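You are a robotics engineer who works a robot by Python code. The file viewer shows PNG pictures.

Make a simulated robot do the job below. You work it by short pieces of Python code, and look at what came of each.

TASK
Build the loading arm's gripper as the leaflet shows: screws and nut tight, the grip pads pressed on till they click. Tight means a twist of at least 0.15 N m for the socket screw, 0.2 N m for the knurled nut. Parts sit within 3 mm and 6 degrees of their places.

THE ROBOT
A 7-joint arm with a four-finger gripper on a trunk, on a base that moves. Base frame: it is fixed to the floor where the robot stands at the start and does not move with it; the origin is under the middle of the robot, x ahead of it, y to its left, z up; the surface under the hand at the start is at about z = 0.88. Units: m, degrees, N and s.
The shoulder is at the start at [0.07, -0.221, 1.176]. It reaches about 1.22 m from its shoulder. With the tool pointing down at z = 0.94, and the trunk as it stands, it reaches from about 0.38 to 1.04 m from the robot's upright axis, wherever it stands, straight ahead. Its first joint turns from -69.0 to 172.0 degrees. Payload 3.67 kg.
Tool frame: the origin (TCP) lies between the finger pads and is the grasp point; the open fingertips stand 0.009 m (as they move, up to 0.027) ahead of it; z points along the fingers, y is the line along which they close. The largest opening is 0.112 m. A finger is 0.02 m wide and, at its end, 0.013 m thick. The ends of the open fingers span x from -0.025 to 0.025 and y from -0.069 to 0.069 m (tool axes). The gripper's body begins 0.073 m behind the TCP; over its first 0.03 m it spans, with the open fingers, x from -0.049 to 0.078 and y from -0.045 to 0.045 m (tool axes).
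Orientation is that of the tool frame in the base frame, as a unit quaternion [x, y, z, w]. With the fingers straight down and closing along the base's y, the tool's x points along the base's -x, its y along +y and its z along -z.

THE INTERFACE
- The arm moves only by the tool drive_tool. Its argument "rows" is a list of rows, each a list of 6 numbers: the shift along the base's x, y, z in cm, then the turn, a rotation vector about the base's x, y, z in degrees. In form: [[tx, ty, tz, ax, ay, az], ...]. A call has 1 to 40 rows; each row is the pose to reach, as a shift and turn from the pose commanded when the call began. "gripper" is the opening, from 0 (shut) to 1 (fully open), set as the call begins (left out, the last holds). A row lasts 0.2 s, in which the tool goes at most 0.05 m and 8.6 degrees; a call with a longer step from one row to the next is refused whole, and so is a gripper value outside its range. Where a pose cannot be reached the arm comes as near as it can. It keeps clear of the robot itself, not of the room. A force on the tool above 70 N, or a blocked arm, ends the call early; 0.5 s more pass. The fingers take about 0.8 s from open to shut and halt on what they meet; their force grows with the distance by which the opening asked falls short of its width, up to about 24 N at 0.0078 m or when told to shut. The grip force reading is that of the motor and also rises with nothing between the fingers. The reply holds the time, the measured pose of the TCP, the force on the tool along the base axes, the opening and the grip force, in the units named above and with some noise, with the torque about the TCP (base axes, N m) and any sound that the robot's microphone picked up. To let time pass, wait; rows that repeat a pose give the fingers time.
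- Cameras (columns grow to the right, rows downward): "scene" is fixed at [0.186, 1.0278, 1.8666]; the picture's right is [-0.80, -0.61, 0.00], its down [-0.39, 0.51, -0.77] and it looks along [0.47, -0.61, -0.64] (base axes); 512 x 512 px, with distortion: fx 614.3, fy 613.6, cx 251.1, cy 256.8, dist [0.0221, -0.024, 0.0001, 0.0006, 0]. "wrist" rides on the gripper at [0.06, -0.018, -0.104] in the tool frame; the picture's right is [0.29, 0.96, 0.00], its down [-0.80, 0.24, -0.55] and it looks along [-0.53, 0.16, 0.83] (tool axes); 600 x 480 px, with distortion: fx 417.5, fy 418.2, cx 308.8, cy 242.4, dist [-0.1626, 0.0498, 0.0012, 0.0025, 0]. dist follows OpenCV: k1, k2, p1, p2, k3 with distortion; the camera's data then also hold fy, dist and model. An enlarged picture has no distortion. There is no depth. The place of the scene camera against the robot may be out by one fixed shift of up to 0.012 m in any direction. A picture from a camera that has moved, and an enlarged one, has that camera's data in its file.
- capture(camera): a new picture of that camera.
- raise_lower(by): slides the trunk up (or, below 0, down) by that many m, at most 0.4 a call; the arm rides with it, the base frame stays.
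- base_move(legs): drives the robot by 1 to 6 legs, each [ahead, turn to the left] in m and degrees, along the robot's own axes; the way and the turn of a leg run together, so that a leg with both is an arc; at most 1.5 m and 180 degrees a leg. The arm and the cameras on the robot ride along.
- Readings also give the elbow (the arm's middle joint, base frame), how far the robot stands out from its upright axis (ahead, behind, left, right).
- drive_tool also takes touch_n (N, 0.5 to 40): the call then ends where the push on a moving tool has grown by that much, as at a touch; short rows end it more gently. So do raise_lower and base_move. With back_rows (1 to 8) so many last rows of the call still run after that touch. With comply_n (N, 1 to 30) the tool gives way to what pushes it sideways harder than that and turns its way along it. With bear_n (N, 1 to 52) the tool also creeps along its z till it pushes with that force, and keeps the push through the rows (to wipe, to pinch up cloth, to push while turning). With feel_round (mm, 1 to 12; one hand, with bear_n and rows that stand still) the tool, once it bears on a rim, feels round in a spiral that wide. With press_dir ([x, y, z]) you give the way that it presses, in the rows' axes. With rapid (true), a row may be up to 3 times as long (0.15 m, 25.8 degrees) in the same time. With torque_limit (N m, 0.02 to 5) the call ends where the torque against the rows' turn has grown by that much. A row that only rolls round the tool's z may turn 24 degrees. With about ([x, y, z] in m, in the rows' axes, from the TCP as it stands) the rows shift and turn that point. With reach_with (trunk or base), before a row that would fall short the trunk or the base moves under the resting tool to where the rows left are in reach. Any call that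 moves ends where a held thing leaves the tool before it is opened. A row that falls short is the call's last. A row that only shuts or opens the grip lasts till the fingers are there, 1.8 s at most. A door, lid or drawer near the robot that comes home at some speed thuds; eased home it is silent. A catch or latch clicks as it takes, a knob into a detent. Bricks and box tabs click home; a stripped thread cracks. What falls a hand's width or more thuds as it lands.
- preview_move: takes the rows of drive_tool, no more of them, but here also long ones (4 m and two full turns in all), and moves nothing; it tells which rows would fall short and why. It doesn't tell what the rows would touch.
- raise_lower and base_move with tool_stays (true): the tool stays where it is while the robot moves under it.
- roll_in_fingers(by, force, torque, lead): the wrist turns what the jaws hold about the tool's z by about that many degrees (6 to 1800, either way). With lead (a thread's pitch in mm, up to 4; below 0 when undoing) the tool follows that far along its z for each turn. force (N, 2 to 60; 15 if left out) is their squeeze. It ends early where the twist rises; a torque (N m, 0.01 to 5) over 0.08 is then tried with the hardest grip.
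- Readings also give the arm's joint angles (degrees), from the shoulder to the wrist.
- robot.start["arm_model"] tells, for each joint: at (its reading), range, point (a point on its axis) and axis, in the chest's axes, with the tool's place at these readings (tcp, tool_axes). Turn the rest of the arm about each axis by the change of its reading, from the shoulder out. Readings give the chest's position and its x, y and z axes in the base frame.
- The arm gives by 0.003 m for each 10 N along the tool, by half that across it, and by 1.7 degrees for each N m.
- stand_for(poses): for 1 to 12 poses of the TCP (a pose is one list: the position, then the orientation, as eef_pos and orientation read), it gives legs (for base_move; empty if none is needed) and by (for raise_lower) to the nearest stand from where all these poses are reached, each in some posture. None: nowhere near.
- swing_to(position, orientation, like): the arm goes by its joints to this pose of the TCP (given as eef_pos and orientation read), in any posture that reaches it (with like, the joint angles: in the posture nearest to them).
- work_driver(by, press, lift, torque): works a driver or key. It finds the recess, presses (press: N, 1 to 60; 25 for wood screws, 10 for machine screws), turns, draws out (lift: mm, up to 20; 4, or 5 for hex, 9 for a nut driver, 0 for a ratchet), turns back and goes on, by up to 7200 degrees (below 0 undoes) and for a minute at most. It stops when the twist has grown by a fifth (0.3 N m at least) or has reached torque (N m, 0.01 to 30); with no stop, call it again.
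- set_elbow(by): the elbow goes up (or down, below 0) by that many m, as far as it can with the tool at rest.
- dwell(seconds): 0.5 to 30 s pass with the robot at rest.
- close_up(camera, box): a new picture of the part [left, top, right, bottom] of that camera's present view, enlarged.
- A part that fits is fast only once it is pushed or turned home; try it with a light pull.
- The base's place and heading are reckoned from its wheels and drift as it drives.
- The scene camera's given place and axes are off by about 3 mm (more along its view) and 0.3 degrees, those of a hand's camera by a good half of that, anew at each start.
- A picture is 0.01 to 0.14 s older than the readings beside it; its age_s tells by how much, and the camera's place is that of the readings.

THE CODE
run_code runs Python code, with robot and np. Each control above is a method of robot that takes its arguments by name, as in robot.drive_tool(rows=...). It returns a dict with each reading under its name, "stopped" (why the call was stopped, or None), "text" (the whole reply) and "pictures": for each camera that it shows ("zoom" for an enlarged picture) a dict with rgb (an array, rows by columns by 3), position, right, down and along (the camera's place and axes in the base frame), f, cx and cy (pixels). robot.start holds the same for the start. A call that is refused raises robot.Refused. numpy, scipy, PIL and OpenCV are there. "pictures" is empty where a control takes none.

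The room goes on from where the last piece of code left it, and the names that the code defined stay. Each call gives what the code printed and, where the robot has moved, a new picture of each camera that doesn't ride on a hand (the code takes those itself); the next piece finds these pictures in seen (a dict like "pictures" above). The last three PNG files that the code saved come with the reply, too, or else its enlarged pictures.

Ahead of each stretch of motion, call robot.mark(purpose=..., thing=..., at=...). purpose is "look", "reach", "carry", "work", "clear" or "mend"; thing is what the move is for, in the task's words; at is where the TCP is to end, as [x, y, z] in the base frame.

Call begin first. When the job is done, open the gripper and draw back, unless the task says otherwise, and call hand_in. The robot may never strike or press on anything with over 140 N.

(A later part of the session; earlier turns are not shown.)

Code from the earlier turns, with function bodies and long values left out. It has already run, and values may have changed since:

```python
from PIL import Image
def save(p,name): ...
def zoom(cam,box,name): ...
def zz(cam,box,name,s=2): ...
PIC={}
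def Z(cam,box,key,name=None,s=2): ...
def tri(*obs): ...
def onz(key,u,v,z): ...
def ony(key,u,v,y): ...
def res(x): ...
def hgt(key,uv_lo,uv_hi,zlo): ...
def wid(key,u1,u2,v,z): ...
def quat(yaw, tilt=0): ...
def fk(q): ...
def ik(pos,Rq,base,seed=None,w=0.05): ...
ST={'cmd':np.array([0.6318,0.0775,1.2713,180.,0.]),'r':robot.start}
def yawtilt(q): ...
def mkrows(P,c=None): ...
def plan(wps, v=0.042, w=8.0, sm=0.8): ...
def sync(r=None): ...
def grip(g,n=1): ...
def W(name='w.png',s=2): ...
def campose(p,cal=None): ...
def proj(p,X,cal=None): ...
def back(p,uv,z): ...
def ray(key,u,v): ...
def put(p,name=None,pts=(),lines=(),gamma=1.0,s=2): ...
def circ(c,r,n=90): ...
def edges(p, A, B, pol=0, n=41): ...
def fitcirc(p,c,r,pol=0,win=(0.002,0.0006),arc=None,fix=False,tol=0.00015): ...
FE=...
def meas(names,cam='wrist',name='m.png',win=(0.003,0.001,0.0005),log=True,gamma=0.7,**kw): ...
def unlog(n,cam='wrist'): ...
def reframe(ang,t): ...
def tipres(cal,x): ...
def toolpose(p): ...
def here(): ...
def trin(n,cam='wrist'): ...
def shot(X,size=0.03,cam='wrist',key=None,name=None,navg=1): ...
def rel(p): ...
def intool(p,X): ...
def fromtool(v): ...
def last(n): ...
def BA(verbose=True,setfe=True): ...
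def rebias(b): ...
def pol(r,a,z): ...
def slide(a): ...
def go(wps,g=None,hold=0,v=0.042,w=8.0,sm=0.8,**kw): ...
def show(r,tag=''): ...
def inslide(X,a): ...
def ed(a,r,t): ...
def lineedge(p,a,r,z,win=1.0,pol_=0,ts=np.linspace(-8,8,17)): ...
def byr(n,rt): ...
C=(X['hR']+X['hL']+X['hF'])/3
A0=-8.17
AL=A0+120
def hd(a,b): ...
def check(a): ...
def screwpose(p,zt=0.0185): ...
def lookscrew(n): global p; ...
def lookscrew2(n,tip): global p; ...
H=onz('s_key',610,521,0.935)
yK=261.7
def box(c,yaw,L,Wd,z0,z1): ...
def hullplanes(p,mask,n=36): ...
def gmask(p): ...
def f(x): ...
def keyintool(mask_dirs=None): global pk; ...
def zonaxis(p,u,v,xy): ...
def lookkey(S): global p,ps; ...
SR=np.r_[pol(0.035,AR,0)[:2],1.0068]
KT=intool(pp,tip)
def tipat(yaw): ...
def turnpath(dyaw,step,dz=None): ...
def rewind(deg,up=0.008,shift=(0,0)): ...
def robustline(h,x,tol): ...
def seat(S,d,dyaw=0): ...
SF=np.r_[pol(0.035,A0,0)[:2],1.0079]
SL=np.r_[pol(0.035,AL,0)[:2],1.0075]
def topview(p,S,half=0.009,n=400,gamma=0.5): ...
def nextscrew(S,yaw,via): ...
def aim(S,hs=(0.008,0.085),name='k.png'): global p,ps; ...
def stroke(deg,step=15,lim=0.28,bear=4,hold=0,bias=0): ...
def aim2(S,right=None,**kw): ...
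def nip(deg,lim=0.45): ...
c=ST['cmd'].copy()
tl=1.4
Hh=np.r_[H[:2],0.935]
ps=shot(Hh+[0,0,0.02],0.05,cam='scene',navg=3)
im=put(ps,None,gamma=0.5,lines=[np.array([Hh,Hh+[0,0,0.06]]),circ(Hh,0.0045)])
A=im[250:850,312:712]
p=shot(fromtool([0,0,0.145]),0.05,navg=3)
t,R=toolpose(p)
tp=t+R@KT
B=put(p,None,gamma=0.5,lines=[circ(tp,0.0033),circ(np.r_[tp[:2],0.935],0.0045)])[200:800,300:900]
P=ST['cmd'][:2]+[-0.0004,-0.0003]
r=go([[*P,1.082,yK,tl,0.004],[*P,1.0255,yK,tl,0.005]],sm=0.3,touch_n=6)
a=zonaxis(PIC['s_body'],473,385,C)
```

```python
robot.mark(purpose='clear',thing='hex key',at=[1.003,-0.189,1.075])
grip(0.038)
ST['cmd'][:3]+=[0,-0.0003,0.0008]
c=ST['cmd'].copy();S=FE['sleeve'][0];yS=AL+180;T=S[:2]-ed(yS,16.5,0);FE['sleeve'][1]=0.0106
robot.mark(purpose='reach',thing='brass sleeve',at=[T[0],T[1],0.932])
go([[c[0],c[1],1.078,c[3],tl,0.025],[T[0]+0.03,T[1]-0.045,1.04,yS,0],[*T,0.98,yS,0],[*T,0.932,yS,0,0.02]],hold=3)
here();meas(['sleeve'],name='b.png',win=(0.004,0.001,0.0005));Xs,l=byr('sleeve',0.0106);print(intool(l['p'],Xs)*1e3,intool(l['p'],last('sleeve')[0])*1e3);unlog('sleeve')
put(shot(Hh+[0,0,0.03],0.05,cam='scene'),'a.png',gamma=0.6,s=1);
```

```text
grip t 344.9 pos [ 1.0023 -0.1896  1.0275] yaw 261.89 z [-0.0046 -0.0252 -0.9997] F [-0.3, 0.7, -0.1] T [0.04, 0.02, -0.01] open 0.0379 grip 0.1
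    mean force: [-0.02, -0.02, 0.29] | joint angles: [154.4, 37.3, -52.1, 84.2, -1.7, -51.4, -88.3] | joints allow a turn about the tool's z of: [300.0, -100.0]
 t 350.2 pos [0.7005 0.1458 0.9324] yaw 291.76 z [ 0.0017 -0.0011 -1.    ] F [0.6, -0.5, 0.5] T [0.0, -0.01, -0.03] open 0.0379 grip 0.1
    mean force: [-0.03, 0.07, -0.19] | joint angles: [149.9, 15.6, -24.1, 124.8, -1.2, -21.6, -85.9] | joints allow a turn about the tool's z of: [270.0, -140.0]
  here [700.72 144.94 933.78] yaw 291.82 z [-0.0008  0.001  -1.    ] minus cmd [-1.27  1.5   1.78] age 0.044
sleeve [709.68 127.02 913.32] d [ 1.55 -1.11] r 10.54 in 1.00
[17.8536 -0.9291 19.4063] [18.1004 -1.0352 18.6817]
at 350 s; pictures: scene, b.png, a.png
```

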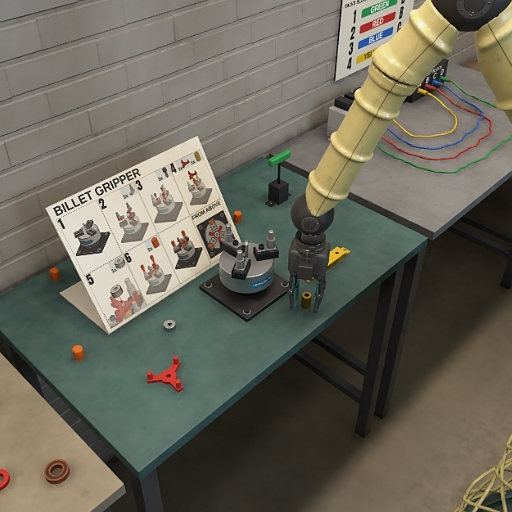

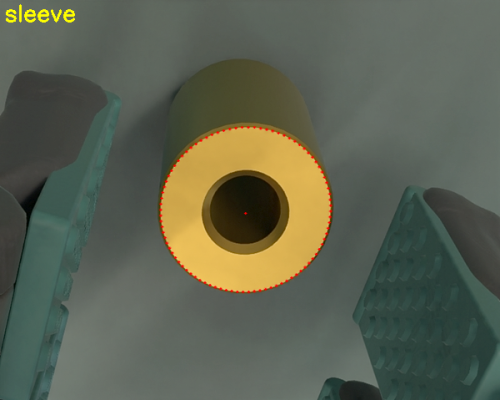

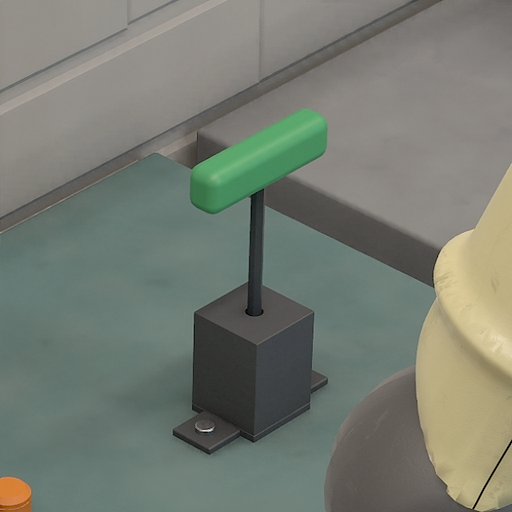

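```python
go([[*fromtool([0.0013,-0.0009,0.0005]),yS,0,0.003]],sm=0.2,hold=1)
grip(0.015,2)
FE['h_sl']=[fromtool([0.0165,0,0.0185]),0.0106,-1];meas(['h_sl'],name='tmp.png');Xs,l=byr('h_sl',0.01058);SLT=intool(l['p'],Xs);print(SLT*1e3,intool(l['p'],last('h_sl')[0])*1e3)
c=ST['cmd'].copy();P=np.r_[C[:2]-ed(yS,SLT[0]*1e3,0),1.0825]
robot.mark(purpose='carry',thing='brass sleeve onto the centre stud',at=[P[0],P[1],1.0236])
go([[c[0],c[1],0.96,yS,0,0.02],[c[0]+0.02,c[1]+0.005,1.06,yS,0],[P[0]-0.04,P[1]-0.005,1.105,yS,0],[P[0],P[1],1.102,yS,0],[*P,yS,0,0.012]],hold=3)
here();FE['h_sl'][0]=fromtool(SLT);FE['sR']=[np.r_[SR[:2],1.0026],0.0037,1];FE['sF']=[np.r_[SF[:2],1.0026],0.0037,1]
meas(['h_sl','tR','sR'],name='b.png');print((byr('tR',0.0045)[0]-FE['tR'][0])*1e3)
ps=shot(FE['stud'][0],0.05,cam='scene',navg=2);put(ps,'a.png',gamma=0.6,lines=[np.array([FE['stud'][0],FE['stud'][0]+[0,0,0.04]])])
p=shot(fromtool([0.016,0,0.04]),0.05);t,R=toolpose(p);put(p,'c.png',gamma=0.7,lines=[circ(t+R@(SLT+[0,0,0.0336]),0.011),circ(t+R@SLT,0.0106)],s=1);
```

```text
t 350.9 pos [0.7027 0.1426 0.9308] yaw 291.76 z [ 0.0017 -0.0011 -1.    ] F [-0.7, 0.3, -0.7] T [-0.02, -0.01, 0.01] open 0.0379 grip 0.1
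    joint angles: [149.7, 15.8, -24.3, 124.5, -1.4, -21.7, -86.1] | joints allow a turn about the tool's z of: [270.0, -140.0]
grip t 352.0 pos [0.7032 0.1423 0.9315] yaw 292.18 z [ 0.0017 -0.0011 -1.    ] F [0.0, 0.7, 0.4] T [0.0, -0.07, 0.03] open 0.0216 grip 18.6
    mean force: [-0.21, -0.19, 0.83] | joint angles: [149.8, 15.8, -24.3, 124.6, -1.6, -21.6, -86.2] | joints allow a turn about the tool's z of: [270.0, -140.0]
h_sl [709.27 128.28 913.  ] d [-0.18  1.03] r 10.56 in 0.94
[15.3977 -0.0826 18.7029] [15.466  -0.1116 18.5145]
 t 355.3 pos [0.8473 0.1751 1.0814] yaw 292.02 z [-0.0011 -0.0017 -1.    ] F [-0.2, -0.3, -0.7] T [0.02, 0.03, -0.03] open 0.0216 grip 19.1
    mean force: [-0.16, -0.4, -1.14] | joint angles: [153.2, 15.9, -27.2, 101.6, -1.0, -47.6, -89.4] | joints allow a turn about the tool's z of: [310.0, -130.0]
  here [ 849.25  174.68 1083.8 ] yaw 292.22 z [-0.0021 -0.0018 -1.    ] minus cmd [ 2.86 -0.95  1.3 ] age 0.042
h_sl [ 852.24  161.37 1063.8 ] d [0.05 0.01] r 10.57 in 0.93
tR [ 814.68  116.5  1039.  ] d [-2.2  -0.01] r 4.51 in 1.00
sR [ 828.14  134.19 1002.6 ] d [-2.34  0.37] r 3.76 in 0.99
[-1.9804  0.0183  0.4575]
at 355 s; pictures: scene, b.png, a.png, c.png
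```

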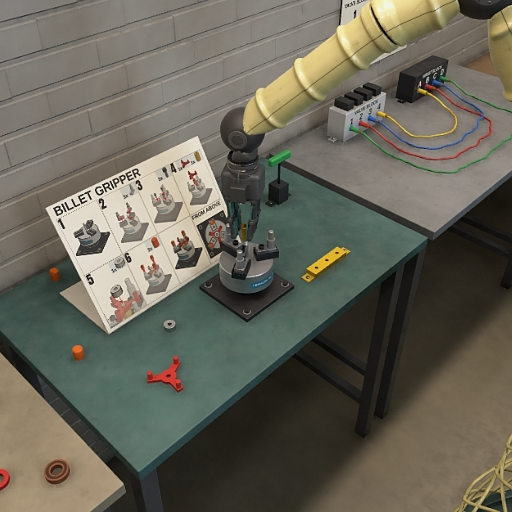

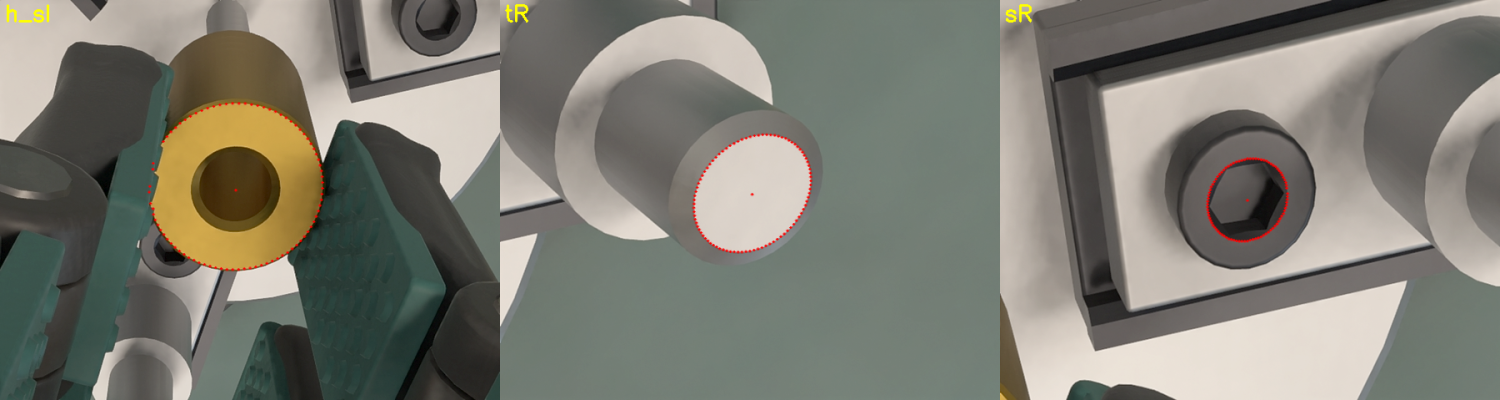

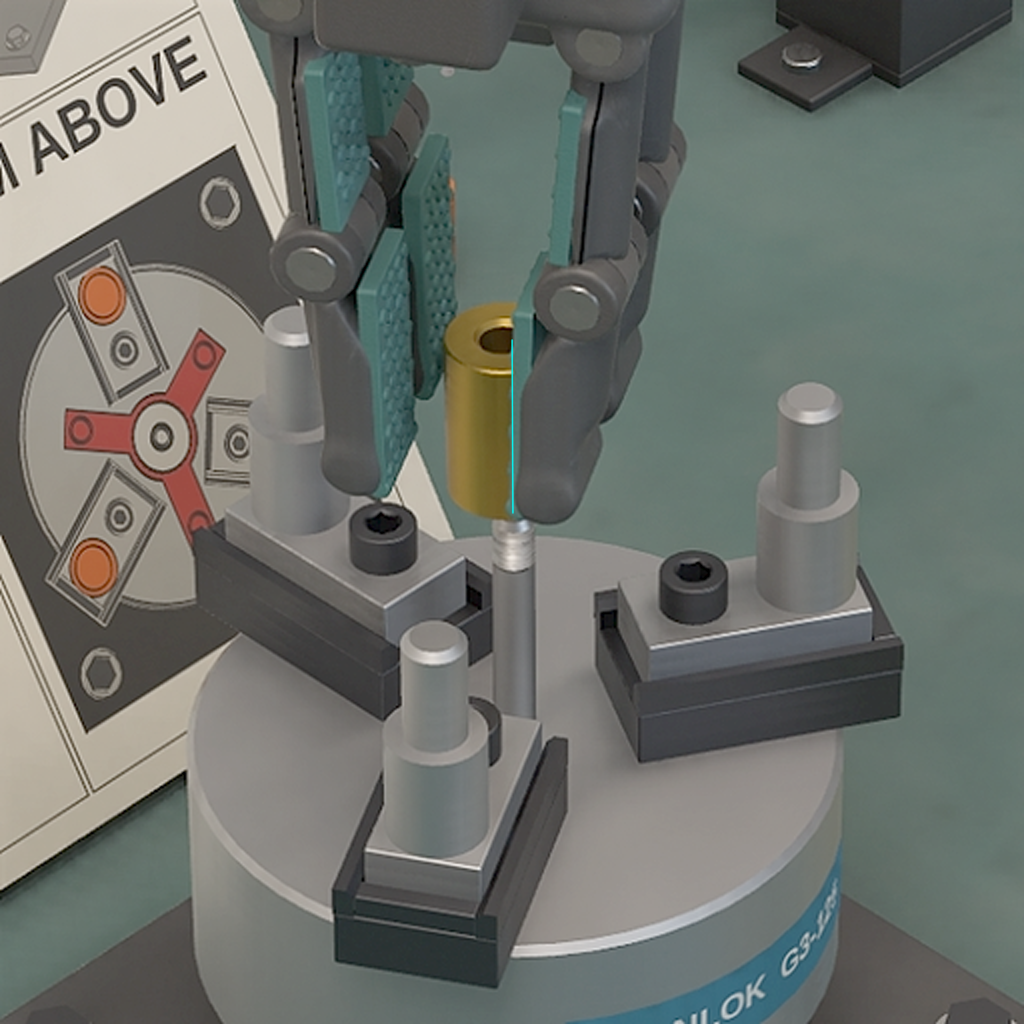

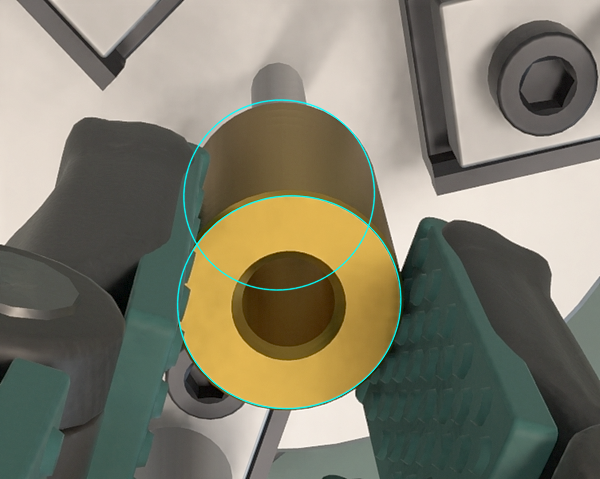

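```python
P=ST['cmd'][:2]+[-0.0019,0.0001]
r=go([[*P,1.081,yS,0,0.0012],[*P,1.070,yS,0,0.003],[*P,1.030,yS,0,0.005],[*P,1.0218,yS,0,0.003]],sm=0.3,touch_n=6,hold=1)
here();meas(['tR','sR'],name='tmp.png',log=False)
ps=shot(FE['stud'][0],0.05,cam='scene',navg=2);A=put(ps,None,gamma=0.6,s=1)
p=shot(fromtool([0.016,0,0.02]),0.07);B=put(p,None,gamma=0.7,s=1);Image.fromarray(np.hstack([A[:479],B[:479]])).save('a.png')
```

```text
t 359.7 pos [0.8456 0.1751 1.0226] yaw 292.02 z [-0.0011 -0.0017 -1.    ] F [-0.5, -3.1, 0.3] T [-0.05, 0.0, -0.02] open 0.0216 grip 17.9
    joint angles: [149.4, 17.8, -25.9, 103.2, -1.5, -41.9, -88.8] | joints allow a turn about the tool's z of: [310.0, -130.0] | stopped in row 19: the force on the tool changed by as much as was asked; the commanded pose now lies on the row's line, as far along as the tool got
  here [ 846.95  176.08 1023.83] yaw 292.08 z [-0.0003 -0.0017 -1.    ] minus cmd [2.47 0.36 1.23] age 0.025
tR [ 816.3  116.  1039. ] d [-0.58 -0.51] r 4.43 in 1.00
sR [ 829.21  133.42 1002.6 ] d [-1.27 -0.4 ] r 3.71 in 1.00
at 360 s; pictures: scene, tmp.png, a.png
```

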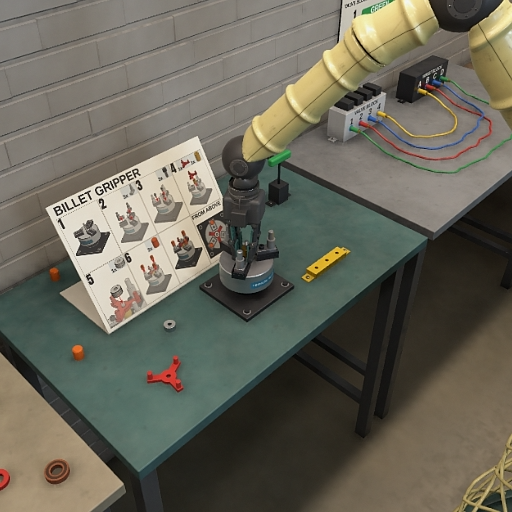

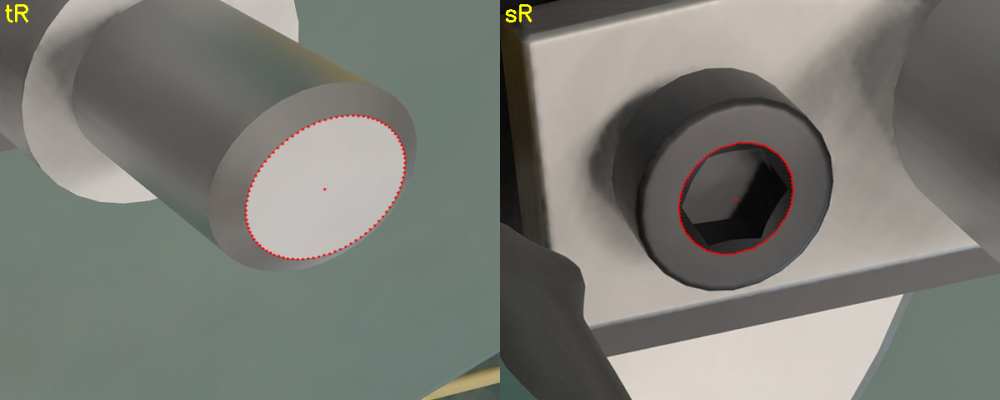

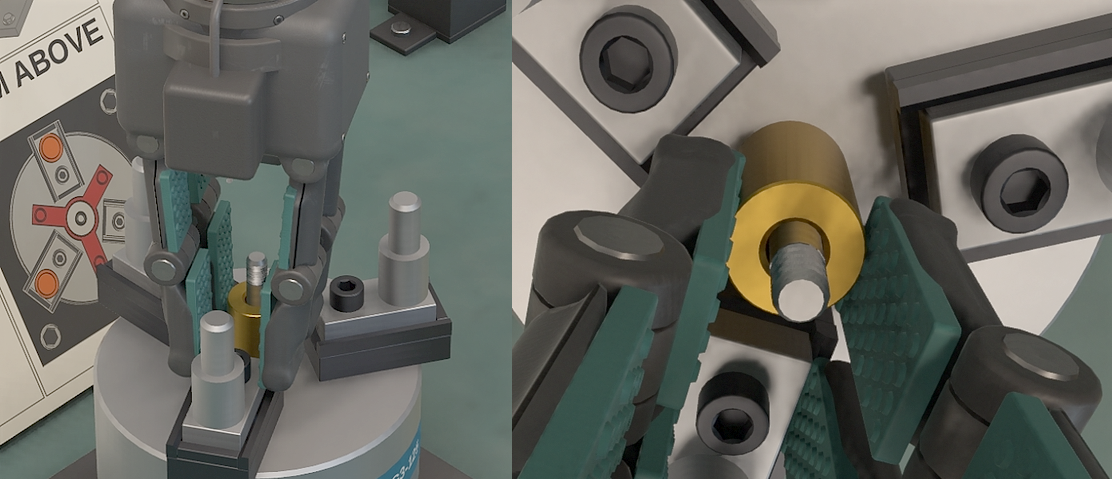

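```python
ZT=0.8792
pins=np.array([onz('s_star',*uv,ZT+0.024) for uv in [(333,730),(644,546),(675,831)]]);SC=onz('s_star',559,766,ZT+0.008);print(SC,pins.mean(0),[(round(hd(pins.mean(0),q),1),round(np.linalg.norm(q-pins.mean(0))*1e3,1)) for q in pins])
aS=np.mean([hd(pins.mean(0),q)%120 for q in pins]);yS2=aS+300;T=SC[:2]-ed(yS2,45,0)
robot.mark(purpose='clear',thing='brass sleeve',at=[0.846,0.175,1.09])
grip(0.028)
ST['cmd'][:3]+=[0.001,0,0.0005];c=ST['cmd'].copy()
robot.mark(purpose='reach',thing='red star',at=[T[0],T[1],0.908])
go([[c[0],c[1],1.095,c[3],0,0.02],[c[0]-0.02,c[1]+0.09,1.085,c[3]+20,0],[T[0],T[1]-0.01,0.975,yS2,0],[*T,0.925,yS2,0,0.02]],hold=3)
here();W('a.png')
FE['star']=[SC,0.0053,1]
for i,q in enumerate(pins): FE['pin%d'%i]=[q,0.004,0]
meas(['star','pin2'],name='b.png',win=(0.004,0.001,0.0005))
put(shot(pol(0,0,1.0),0.15,cam='scene',key='sb'),'d.png',gamma=0.7,s=1,lines=[circ(np.r_[C[:2],1.0048],0.0106)]);
```

```text
[0.8198 0.471  0.8872] [0.8202 0.4705 0.9032] [(np.float64(46.3), np.float64(36.0)), (np.float64(286.1), np.float64(35.9)), (np.float64(166.3), np.float64(35.9))]
grip t 360.2 pos [0.8457 0.178  1.0234] yaw 292.02 z [-0.0011 -0.0017 -1.    ] F [-0.4, 1.4, 1.3] T [0.02, -0.09, 0.03] open 0.0284 grip 0.0
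    mean force: [-0.09, -1.06, 0.46] | joint angles: [149.3, 17.8, -25.8, 103.1, -1.5, -42.0, -88.8] | joints allow a turn about the tool's z of: [310.0, -130.0]
 t 364.3 pos [0.7774 0.4828 0.9237] yaw 346.33 z [ 0.0022  0.0017 -1.    ] F [-0.5, 0.4, -1.4] T [0.03, -0.01, 0.0] open 0.0284 grip 0.0
    mean force: [0.17, 0.22, -0.4] | joint angles: [128.8, 11.7, 1.3, 84.5, -11.9, -44.3, -112.8] | joints allow a turn about the tool's z of: [230.0, -90.0]
  here [777.87 482.31 926.61] yaw 346.31 z [-0.0003  0.0018 -1.    ] minus cmd [1.81 0.62 1.61] age 0.035
star [818.55 469.77 887.2 ] d [-1.22 -1.21] r 5.52 in 1.00
pin2 [783.21 478.27 903.2 ] d [-2.11 -0.73] r 4.26 in 0.67
at 364 s; pictures: scene, a.png, b.png, d.png
```

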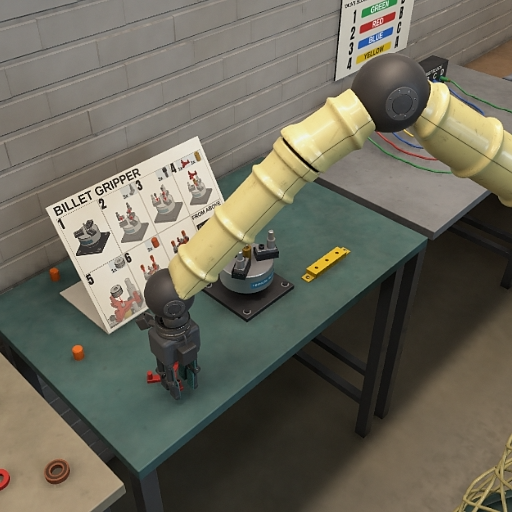

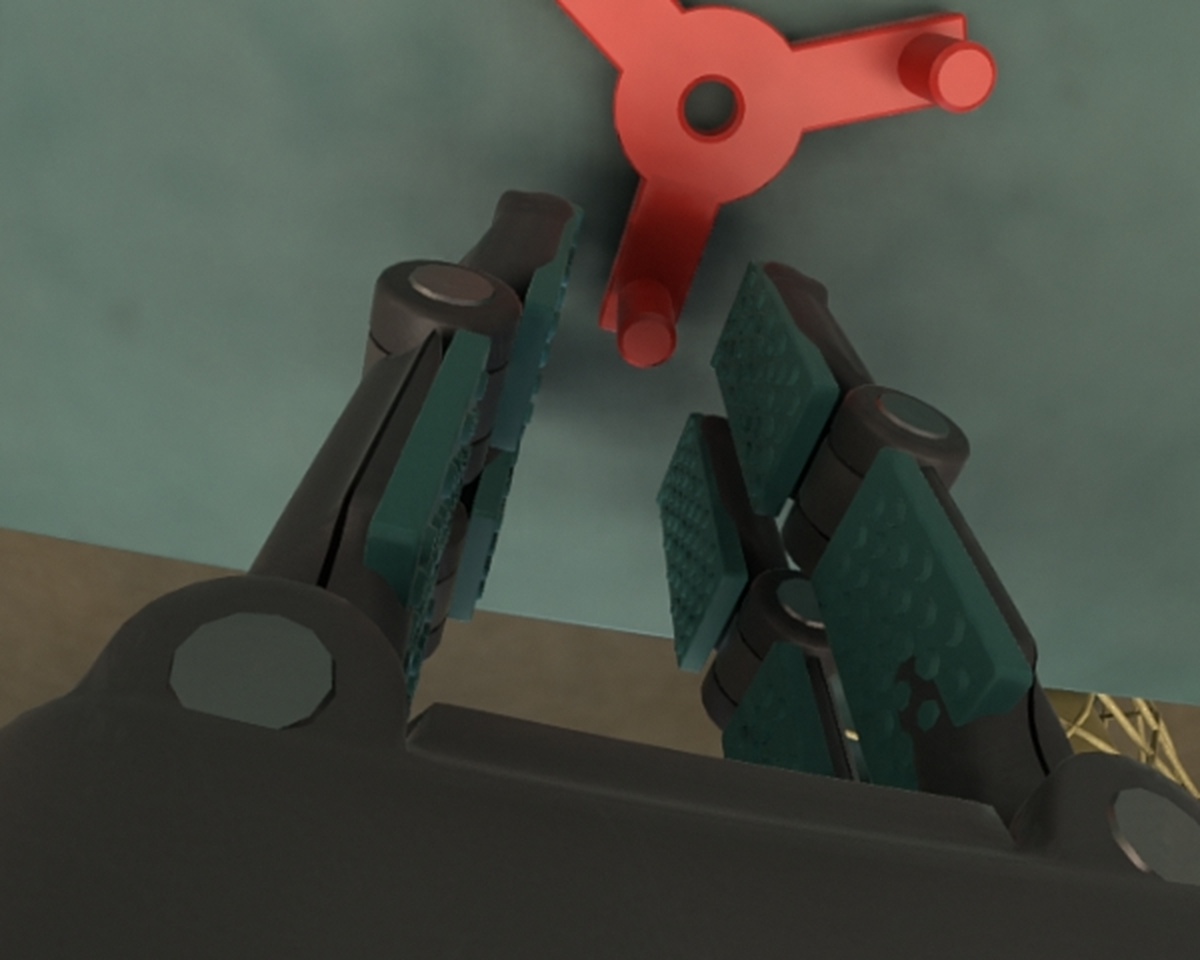

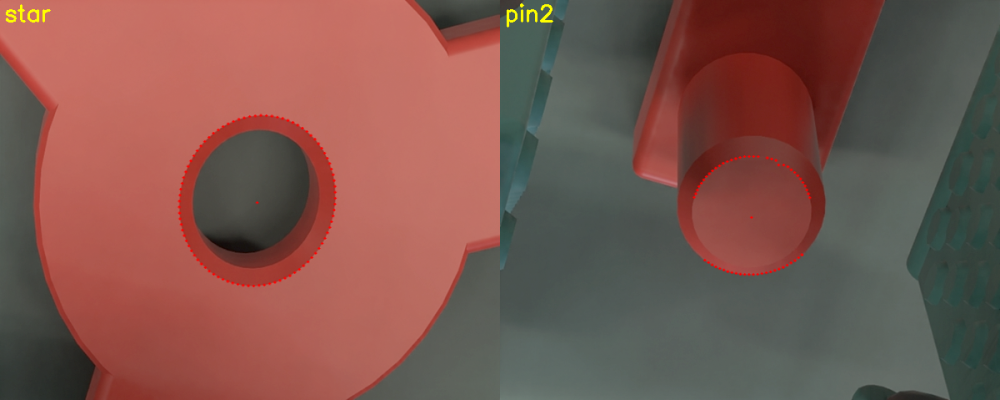

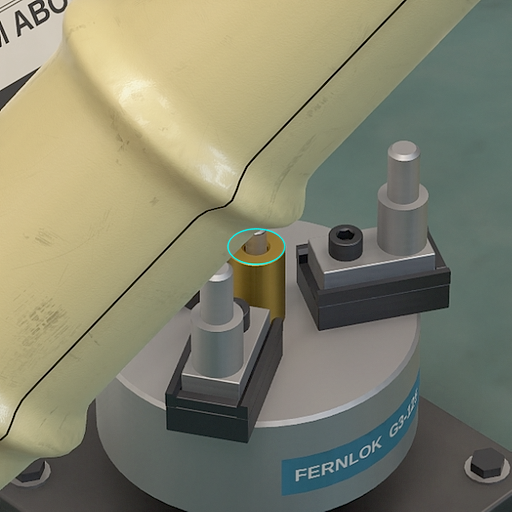

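```python
unlog('star');unlog('pin2')
T=ST['cmd'][:2]+[-0.0012,-0.0011]
r=go([[*T,0.9085,yS2,0,0.005]],sm=0.3,touch_n=5,hold=1)
grip(0.0)
FE['h_st']=[fromtool([0.045,0,0.0213]),0.0055,1];here();meas(['h_st'],name='tmp.png');Xs,l=byr('h_st',0.0055);STT=intool(l['p'],last('h_st')[0]);print(STT*1e3,intool(l['p'],Xs)*1e3)
yS=A0+360;ST['cmd'][:3]+=[0.0005,0.0003,0];c=ST['cmd'].copy();P=np.r_[(C-quat(yS).apply(STT))[:2],1.0239+0.0293+0.007]
robot.mark(purpose='carry',thing='red star onto the stud, arms between the fingers',at=[P[0],P[1],1.034])
if ST['r']['opening']>0.0105:
    go([[c[0],c[1],0.935,yS2,0,0.02],[c[0]+0.012,c[1]-0.13,1.09,yS2+3,0],[P[0],P[1],1.092,yS,0],[*P,yS,0,0.015]],hold=3)
    here();FE['h_st'][0]=fromtool(STT);W('a.png')
    meas(['h_st','tR','tL'],name='b.png')
    p=shot(fromtool(STT),0.04);put(p,'c.png',gamma=0.7,lines=[circ(FE['stud'][0],0.003)],s=1)
```

```text
t 365.7 pos [0.7749 0.4816 0.91  ] yaw 346.22 z [ 0.0022  0.0017 -1.    ] F [1.0, -0.3, -0.2] T [-0.01, 0.01, 0.01] open 0.0284 grip 0.0
    joint angles: [127.9, 11.7, 1.3, 84.8, -12.1, -43.1, -112.6] | joints allow a turn about the tool's z of: [240.0, -90.0]
grip t 366.3 pos [0.7755 0.4814 0.911 ] yaw 346.56 z [ 0.0055 -0.0047 -1.    ] F [-1.2, 0.4, 0.0] T [-0.06, -0.05, 0.01] open 0.0141 grip 24.1
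    mean force: [0.14, 0.24, -0.16] | joint angles: [127.9, 11.5, 1.2, 84.7, -12.4, -43.2, -112.8] | joints allow a turn about the tool's z of: [240.0, -90.0]
  here [775.47 481.34 911.31] yaw 346.63 z [ 0.0034 -0.0041 -1.    ] minus cmd [0.61 0.75 2.81] age 0.041
h_st [819.5  470.05 887.2 ] d [0.93 0.17] r 5.44 in 1.00
[45.7843 -0.2197 21.48  ] [45.6218 -0.007  22.9017]
 t 370.2 pos [0.806  0.1668 1.0599] yaw 352.09 z [ 0.0037 -0.0043 -1.    ] F [0.1, 0.4, 0.2] T [0.01, 0.01, 0.02] open 0.0141 grip 23.6
    mean force: [-0.07, 0.3, -0.53] | joint angles: [160.0, 26.4, -18.5, 108.7, -24.4, -45.4, -128.9] | joints allow a turn about the tool's z of: [360.0, -70.0]
  here [ 805.51  166.11 1059.59] yaw 352.25 z [ 0.0011 -0.0062 -1.    ] minus cmd [-1.25 -1.5  -0.61] age 0.02
h_st [ 852.19  161.46 1038.72] d [0.08 0.13] r 5.45 in 1.00
tR [ 817.68  116.34 1039.  ] d [ 0.8  -0.18] r 4.52 in 1.00
tL [ 831.9   214.25 1039.  ] d [0.99 0.01] r 4.52 in 1.00
at 370 s; pictures: scene, a.png, b.png, c.png
```

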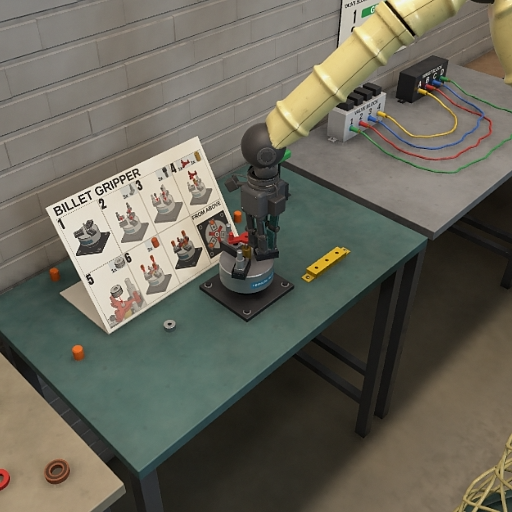

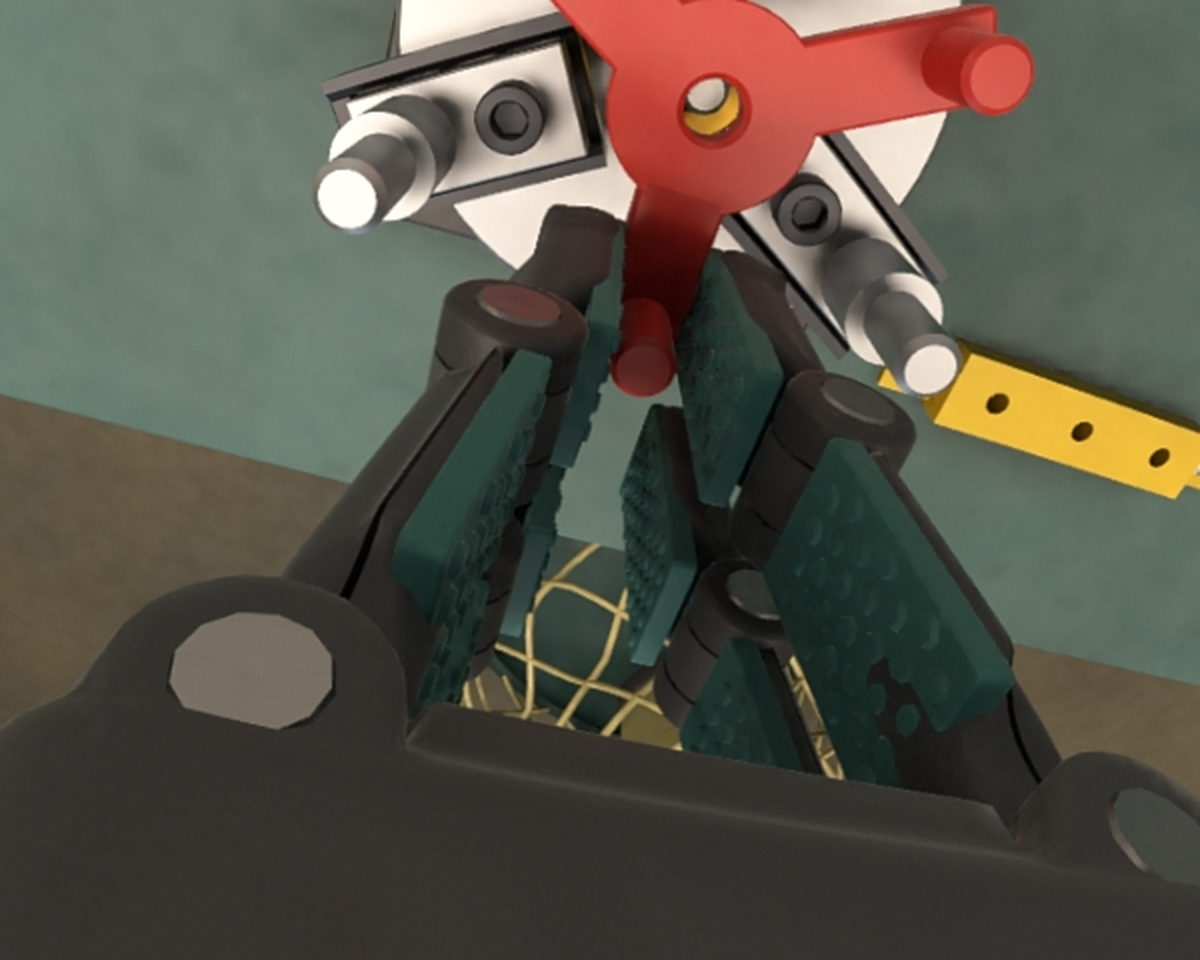

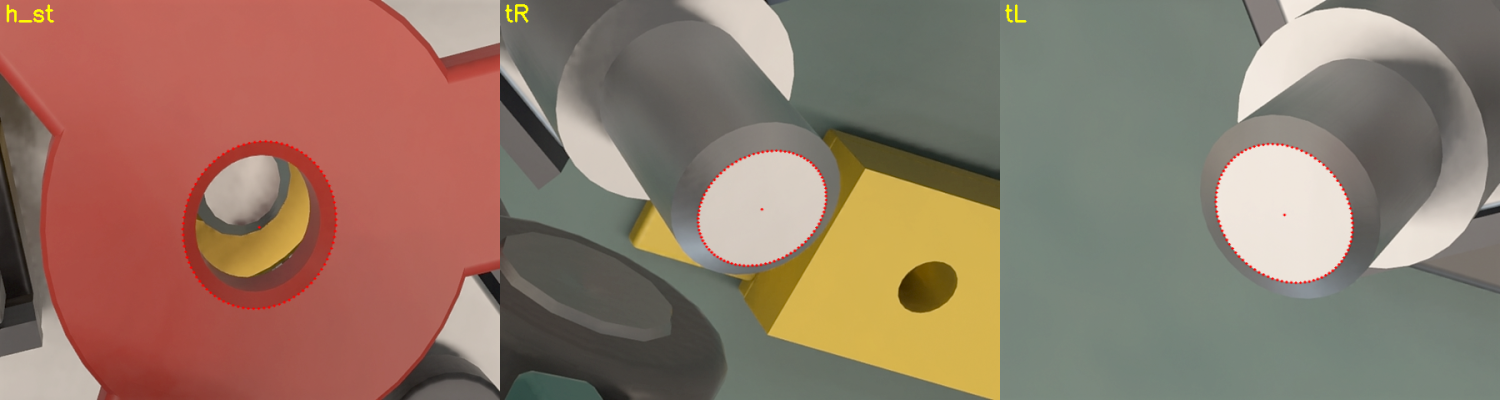

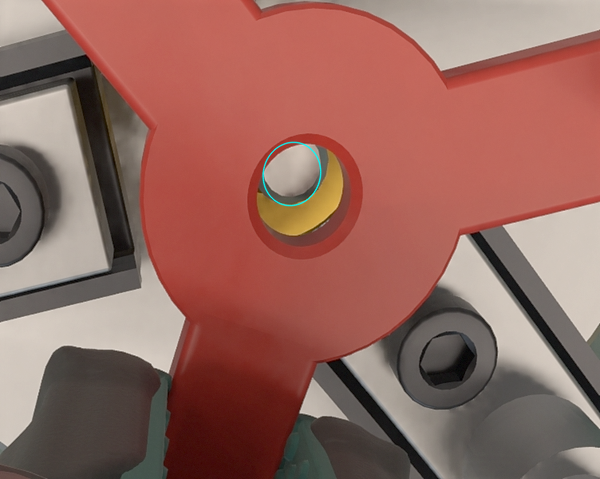

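```python
P=ST['cmd'][:2]+[0.0008,0.0001];yS-=0.25
r=go([[*P,1.058,yS,0,0.002],[*P,1.0345,yS,0,0.003]],sm=0.3,touch_n=3.5,hold=1)
here();p=shot(fromtool(STT),0.04);put(p,'c.png',gamma=0.7,s=1)
if r['eef_pos'][2]<1.0385:
    robot.mark(purpose='clear',thing='red star',at=[P[0],P[1],1.09])
    grip(0.028);c=ST['cmd'].copy()
    go([[c[0],c[1],1.08,c[3],0,0.025]]);here()
    FE['a_star']=[np.r_[C[:2],1.0128],0.0055,1]
    for i in range(3): FE['q%d'%i]=[pol(0.036,A0+60+120*i,1.0288),0.004,0]
    meas(['a_star','q1','q2','tR','tL'],name='b.png');print(hd(last('q1')[0],last('q2')[0])-hd(last('tL')[0],last('tR')[0])-60)
    put(shot(pol(0,0,1.0),0.15,cam='scene',key='sb',navg=2),'d.png',gamma=0.7,lines=[circ(FE['q%d'%i][0],0.004) for i in range(3)]+[circ(FE['a_star'][0],0.0055)])
    print(trin('nut',None))
```

```text
t 372.9 pos [0.8079 0.1674 1.0362] yaw 351.74 z [ 0.0057 -0.0044 -1.    ] F [-1.6, -0.9, 1.2] T [-0.03, -0.06, -0.01] open 0.0141 grip 23.7
    joint angles: [158.1, 27.0, -18.4, 108.9, -24.8, -43.2, -128.2] | joints allow a turn about the tool's z of: [360.0, -70.0] | stopped in row 11: the force on the tool changed by as much as was asked; the commanded pose now lies on the row's line, as far along as the tool got
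  here [ 807.36  168.01 1037.22] yaw 351.74 z [ 0.0034 -0.0029 -1.    ] minus cmd [-0.2   0.29  1.05] age 0.037
grip t 373.5 pos [0.808  0.1671 1.0353] yaw 351.74 z [ 0.0017 -0.0041 -1.    ] F [0.3, -0.1, 0.2] T [0.02, 0.0, -0.05] open 0.0284 grip 0.1
    mean force: [-0.47, 0.06, 0.54] | joint angles: [158.0, 27.1, -18.4, 108.8, -24.8, -43.2, -128.3] | joints allow a turn about the tool's z of: [360.0, -70.0]
 t 374.9 pos [0.8103 0.1677 1.0793] yaw 351.74 z [ 0.0019 -0.0021 -1.    ] F [-0.4, 0.0, 0.2] T [0.02, 0.02, -0.01] open 0.0282 grip 0.2
    joint angles: [161.4, 26.3, -18.3, 107.7, -24.2, -47.7, -128.6] | joints allow a turn about the tool's z of: [360.0, -70.0]
  here [ 808.28  169.19 1080.66] yaw 351.73 z [ 0.0026 -0.0021 -1.    ] minus cmd [0.72 1.47 0.66] age 0.017
a_star [ 851.36  160.43 1012.8 ] d [-0.74 -0.9 ] r 5.59 in 0.86
q1 [ 815.04  165.69 1028.8 ] d [-1.44 -0.75] r 4.35 in 0.67
q2 [ 864.66  126.17 1028.8 ] d [-0.83 -1.74] r 4.38 in 0.61
tR [ 815.52  115.37 1039.  ] d [-1.37 -1.14] r 4.51 in 1.00
tL [ 829.58  213.15 1039.  ] d [-1.34 -1.09] r 4.51 in 1.00
-0.3534786838987998
(array([0.9118, 0.3653, 0.8932]), array([0.3377, 0.3377]))
at 375 s; pictures: scene, c.png, b.png, d.png
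```

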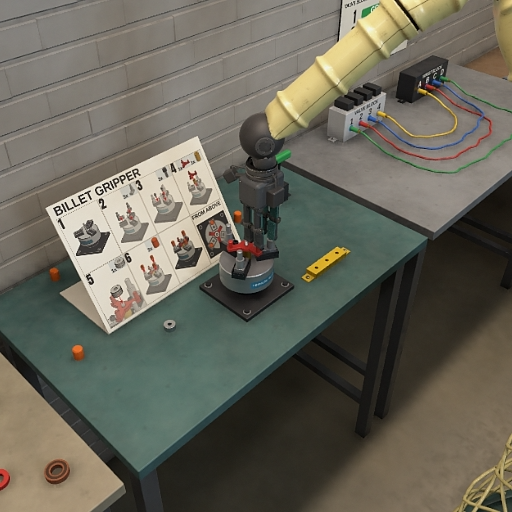

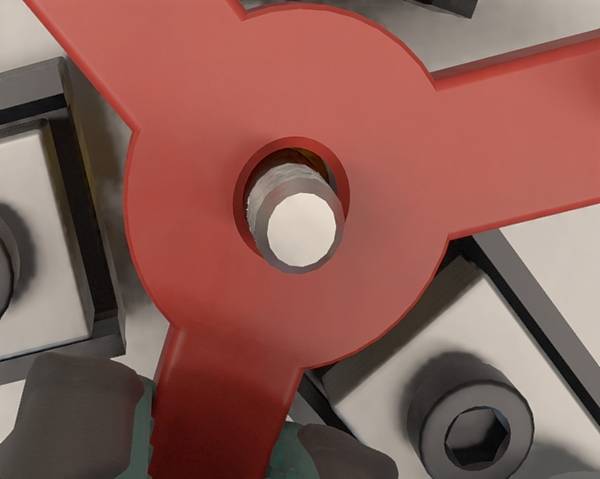

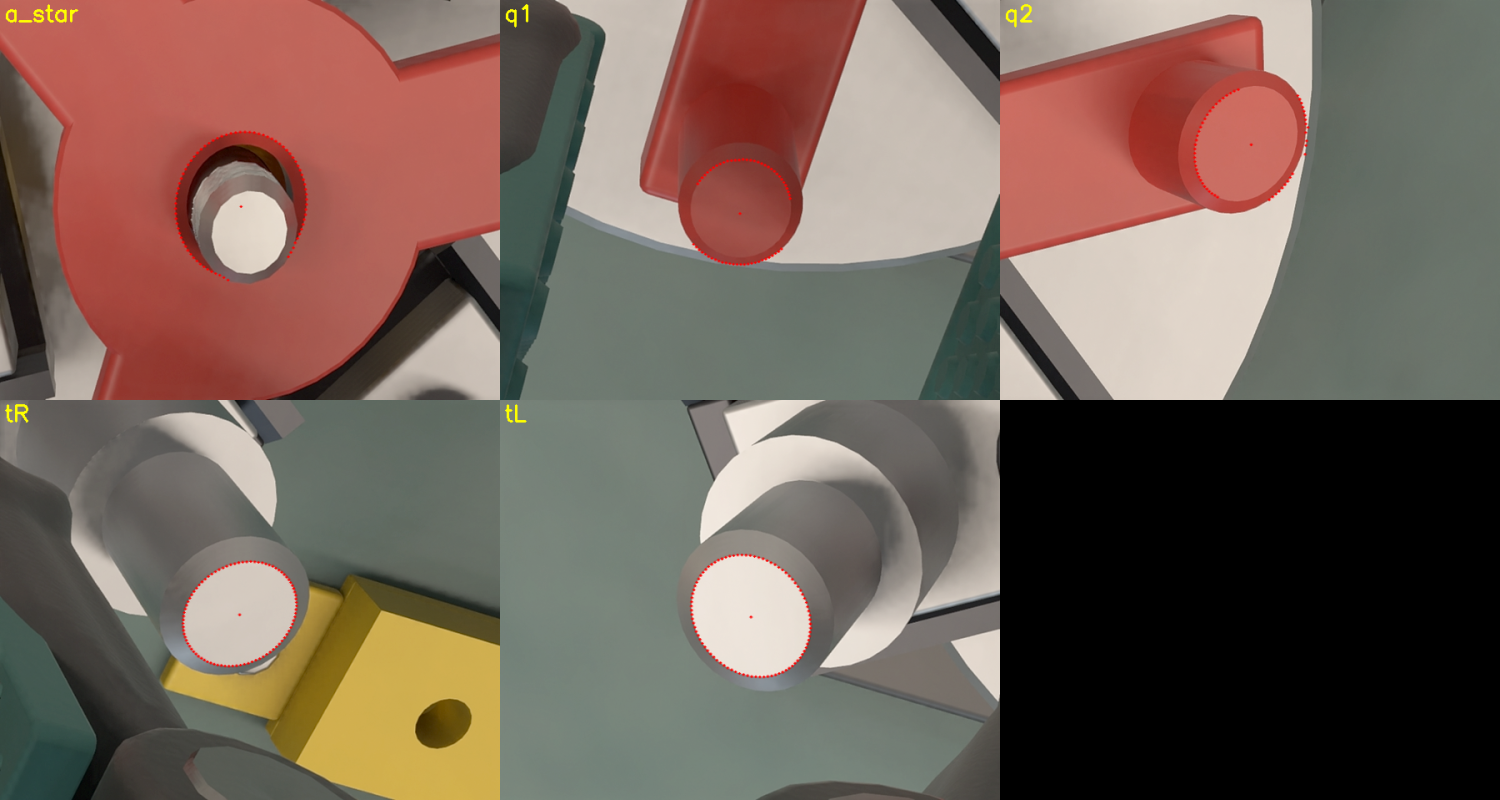

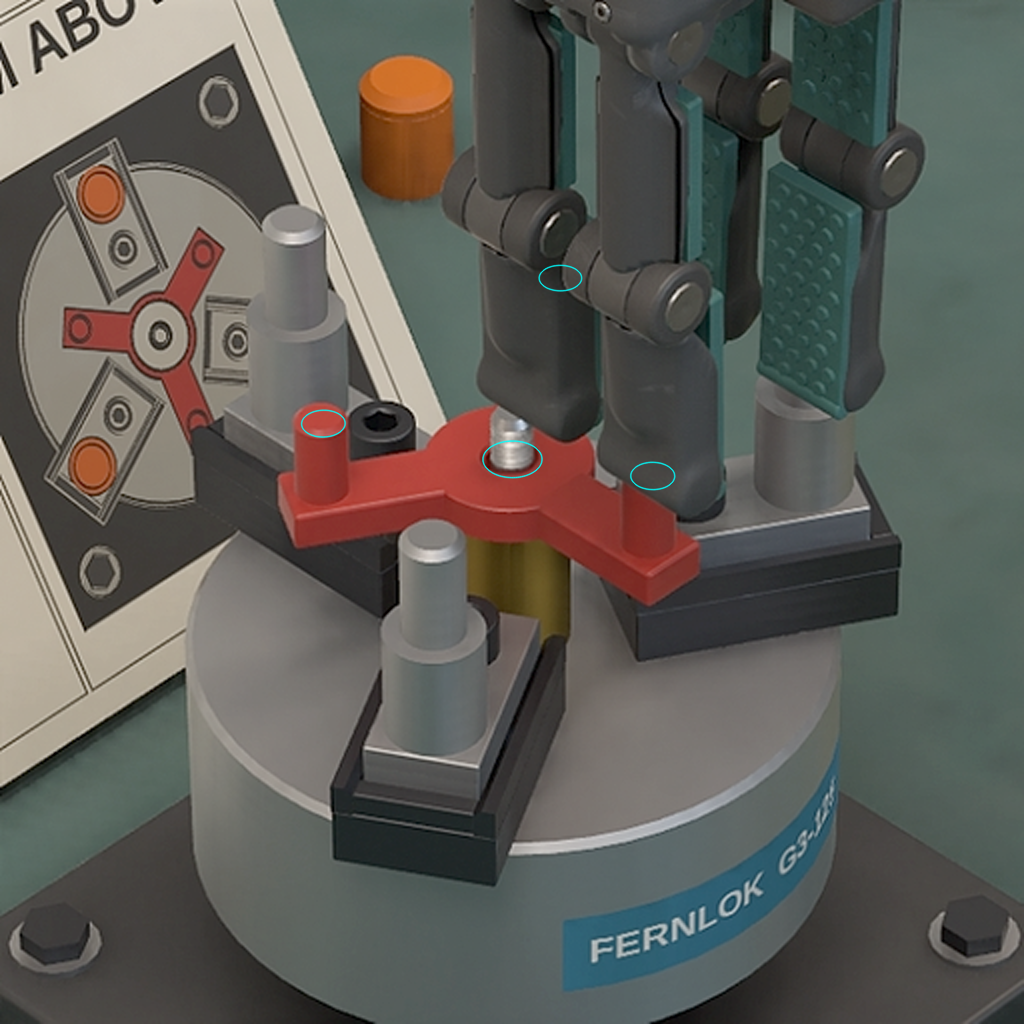

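```python
for n in ('a_star','q1','q2'): unlog(n)
N0=np.array([0.9118,0.3653,0.8932]);FE['nut']=[N0,0.01258,-1];yN=A0+330
ST['cmd'][:3]+=[0.0005,0.0003,0];c=ST['cmd'].copy()
robot.mark(purpose='reach',thing='knurled nut',at=[N0[0],N0[1],0.916])
go([[c[0]+0.04,c[1]+0.11,1.085,c[3]-15,0],[N0[0],N0[1],0.97,yN,0],[N0[0],N0[1],0.917,yN,0,0.018]],g=0.04,hold=3)
here();meas(['nut'],name='b.png',win=(0.004,0.001,0.0005));Xs,l=byr('nut',0.01258);print(intool(l['p'],Xs)*1e3,intool(l['p'],last('nut')[0])*1e3);unlog('nut')
put(shot(pol(0,0,1.0),0.15,cam='scene',key='sb',navg=2),'d.png',gamma=0.7,s=1,lines=[circ(FE['q%d'%i][0]+[0,0,0.001],0.004) for i in range(3)]);
```

```text
t 378.1 pos [0.9117 0.3629 0.9169] yaw 321.93 z [ 0.0018 -0.007  -1.    ] F [-0.5, 0.0, 0.3] T [0.04, 0.01, 0.01] open 0.0398 grip 0.0
    mean force: [0.26, 0.06, -0.06] | joint angles: [127.4, 19.8, -8.1, 78.4, -7.8, -47.1, -104.3] | joints allow a turn about the tool's z of: [320.0, -90.0]
  here [912.2  363.77 917.38] yaw 322.09 z [ 0.0011 -0.0071 -1.    ] minus cmd [ 0.4  -1.53  0.38] age 0.043
nut [912.84 365.96 893.2 ] d [1.04 0.66] r 12.48 in 0.84
[-0.1594 -1.0994 24.8166] [ 0.3147 -1.241  23.7974]
at 378 s; pictures: scene, b.png, d.png
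```

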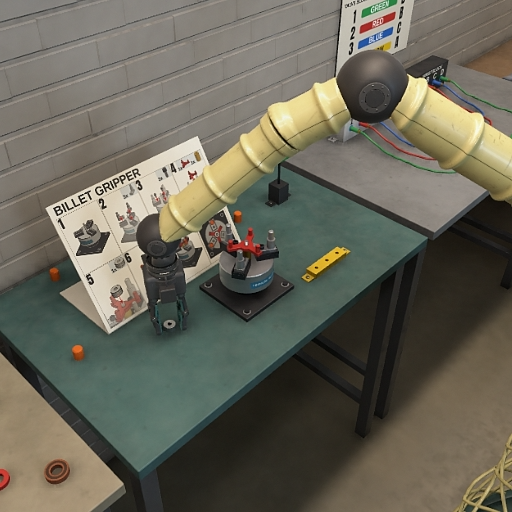

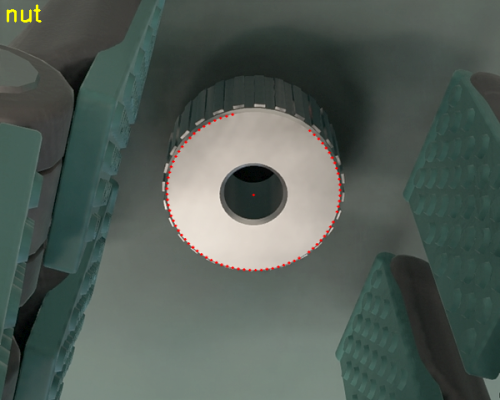

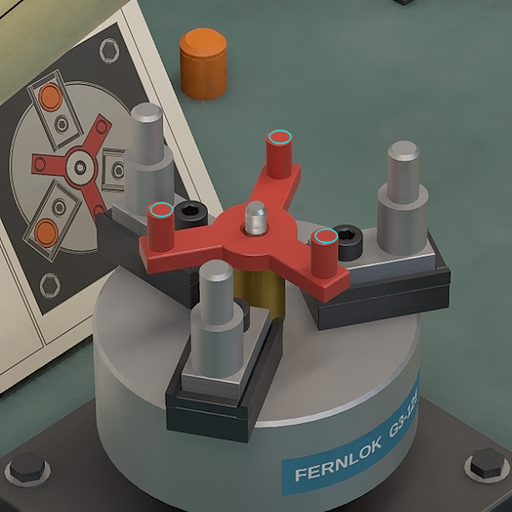

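```python
go([[*fromtool([0,-0.001,0.0018]),yN,0,0.003]],sm=0.2,hold=1)
grip(0.0)
here();FE['h_n']=[fromtool([0,0,0.0225]),0.0049,1];meas(['h_n'],name='tmp.png',win=(0.002,0.0006));Xs,l=last('h_n');v=intool(l['p'],Xs);cw=intool(l['p'],campose(l['p'])[0]);NT=cw+(v-cw)*cw[0]/(cw[0]-v[0]);print(v*1e3,NT*1e3)
c=ST['cmd'].copy();P=np.r_[C[:2],1.0239+0.014+NT[2]+0.005]
robot.mark(purpose='carry',thing='knurled nut onto the stud',at=[P[0],P[1],1.057])
if ST['r']['opening']>0.02 and NT[2]<0.0238:
    go([[c[0],c[1],0.95,yN,0,0.02],[c[0]-0.025,c[1]-0.08,1.09,yN,0],[P[0],P[1],1.095,yN,0],[*P,yN,0,0.015]],hold=3)
    here();FE['h_n'][0]=fromtool(NT);W('a.png',s=1)
    meas(['h_n','tF','tR'],name='b.png');print([(byr(n,0.0045)[0]-FE[n][0])*1e3 for n in ('tF','tR')])
    ps=shot(FE['stud'][0],0.05,cam='scene',navg=2);put(ps,'c.png',gamma=0.6,lines=[np.array([FE['stud'][0],FE['stud'][0]+[0,0,0.02]])])
```

```text
t 379.1 pos [0.9124 0.3662 0.915 ] yaw 321.93 z [ 0.0018 -0.007  -1.    ] F [0.2, 0.6, 0.0] T [0.0, 0.0, -0.04] open 0.0398 grip 0.0
    joint angles: [127.1, 19.8, -8.0, 78.1, -7.8, -47.1, -104.2] | joints allow a turn about the tool's z of: [320.0, -90.0]
grip t 379.9 pos [0.9112 0.3675 0.9145] yaw 322.08 z [-0.0007 -0.0082 -1.    ] F [0.4, 0.9, 0.0] T [0.01, -0.01, 0.0] open 0.0233 grip 24.1
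    mean force: [0.29, -0.09, 0.28] | joint angles: [127.1, 19.8, -8.0, 78.1, -7.8, -47.1, -104.2] | joints allow a turn about the tool's z of: [320.0, -90.0]
  here [910.65 367.24 915.97] yaw 322.02 z [-0.0024 -0.0081 -1.    ] minus cmd [-1.77  1.16  0.77] age 0.015
h_n [912.33 365.9  892.7 ] d [-0.09 -0.18] r 4.97 in 1.00
[-0.0204  0.077  22.5008] [ 0.      0.0705 22.4577]
 t 383.4 pos [0.8529 0.1601 1.0655] yaw 322.08 z [ 0.0012 -0.0089 -1.    ] F [0.5, 0.6, -0.5] T [0.05, 0.01, -0.01] open 0.0233 grip 24.0
    mean force: [0.1, -0.26, -0.43] | joint angles: [155.9, 23.4, -22.8, 102.3, -14.6, -47.1, -109.5] | joints allow a turn about the tool's z of: [340.0, -100.0]
  here [ 851.92  159.62 1066.39] yaw 322.04 z [-0.0018 -0.0051 -1.    ] minus cmd [-0.19 -1.71  1.03] age 0.025
h_n [ 852.09  161.17 1042.9 ] d [ 0.02 -0.11] r 4.97 in 1.00
tF [ 908.89  155.45 1038.98] d [0.06 1.89] r 5.26 in 0.51
tR [ 816.94  114.42 1039.  ] d [ 0.06 -2.1 ] r 5.11 in 0.43
[array([ 0.4216, -0.351 , 18.946 ]), array([11.3781,  0.955 , 15.7648])]
at 383 s; pictures: scene, a.png, b.png, c.png
```

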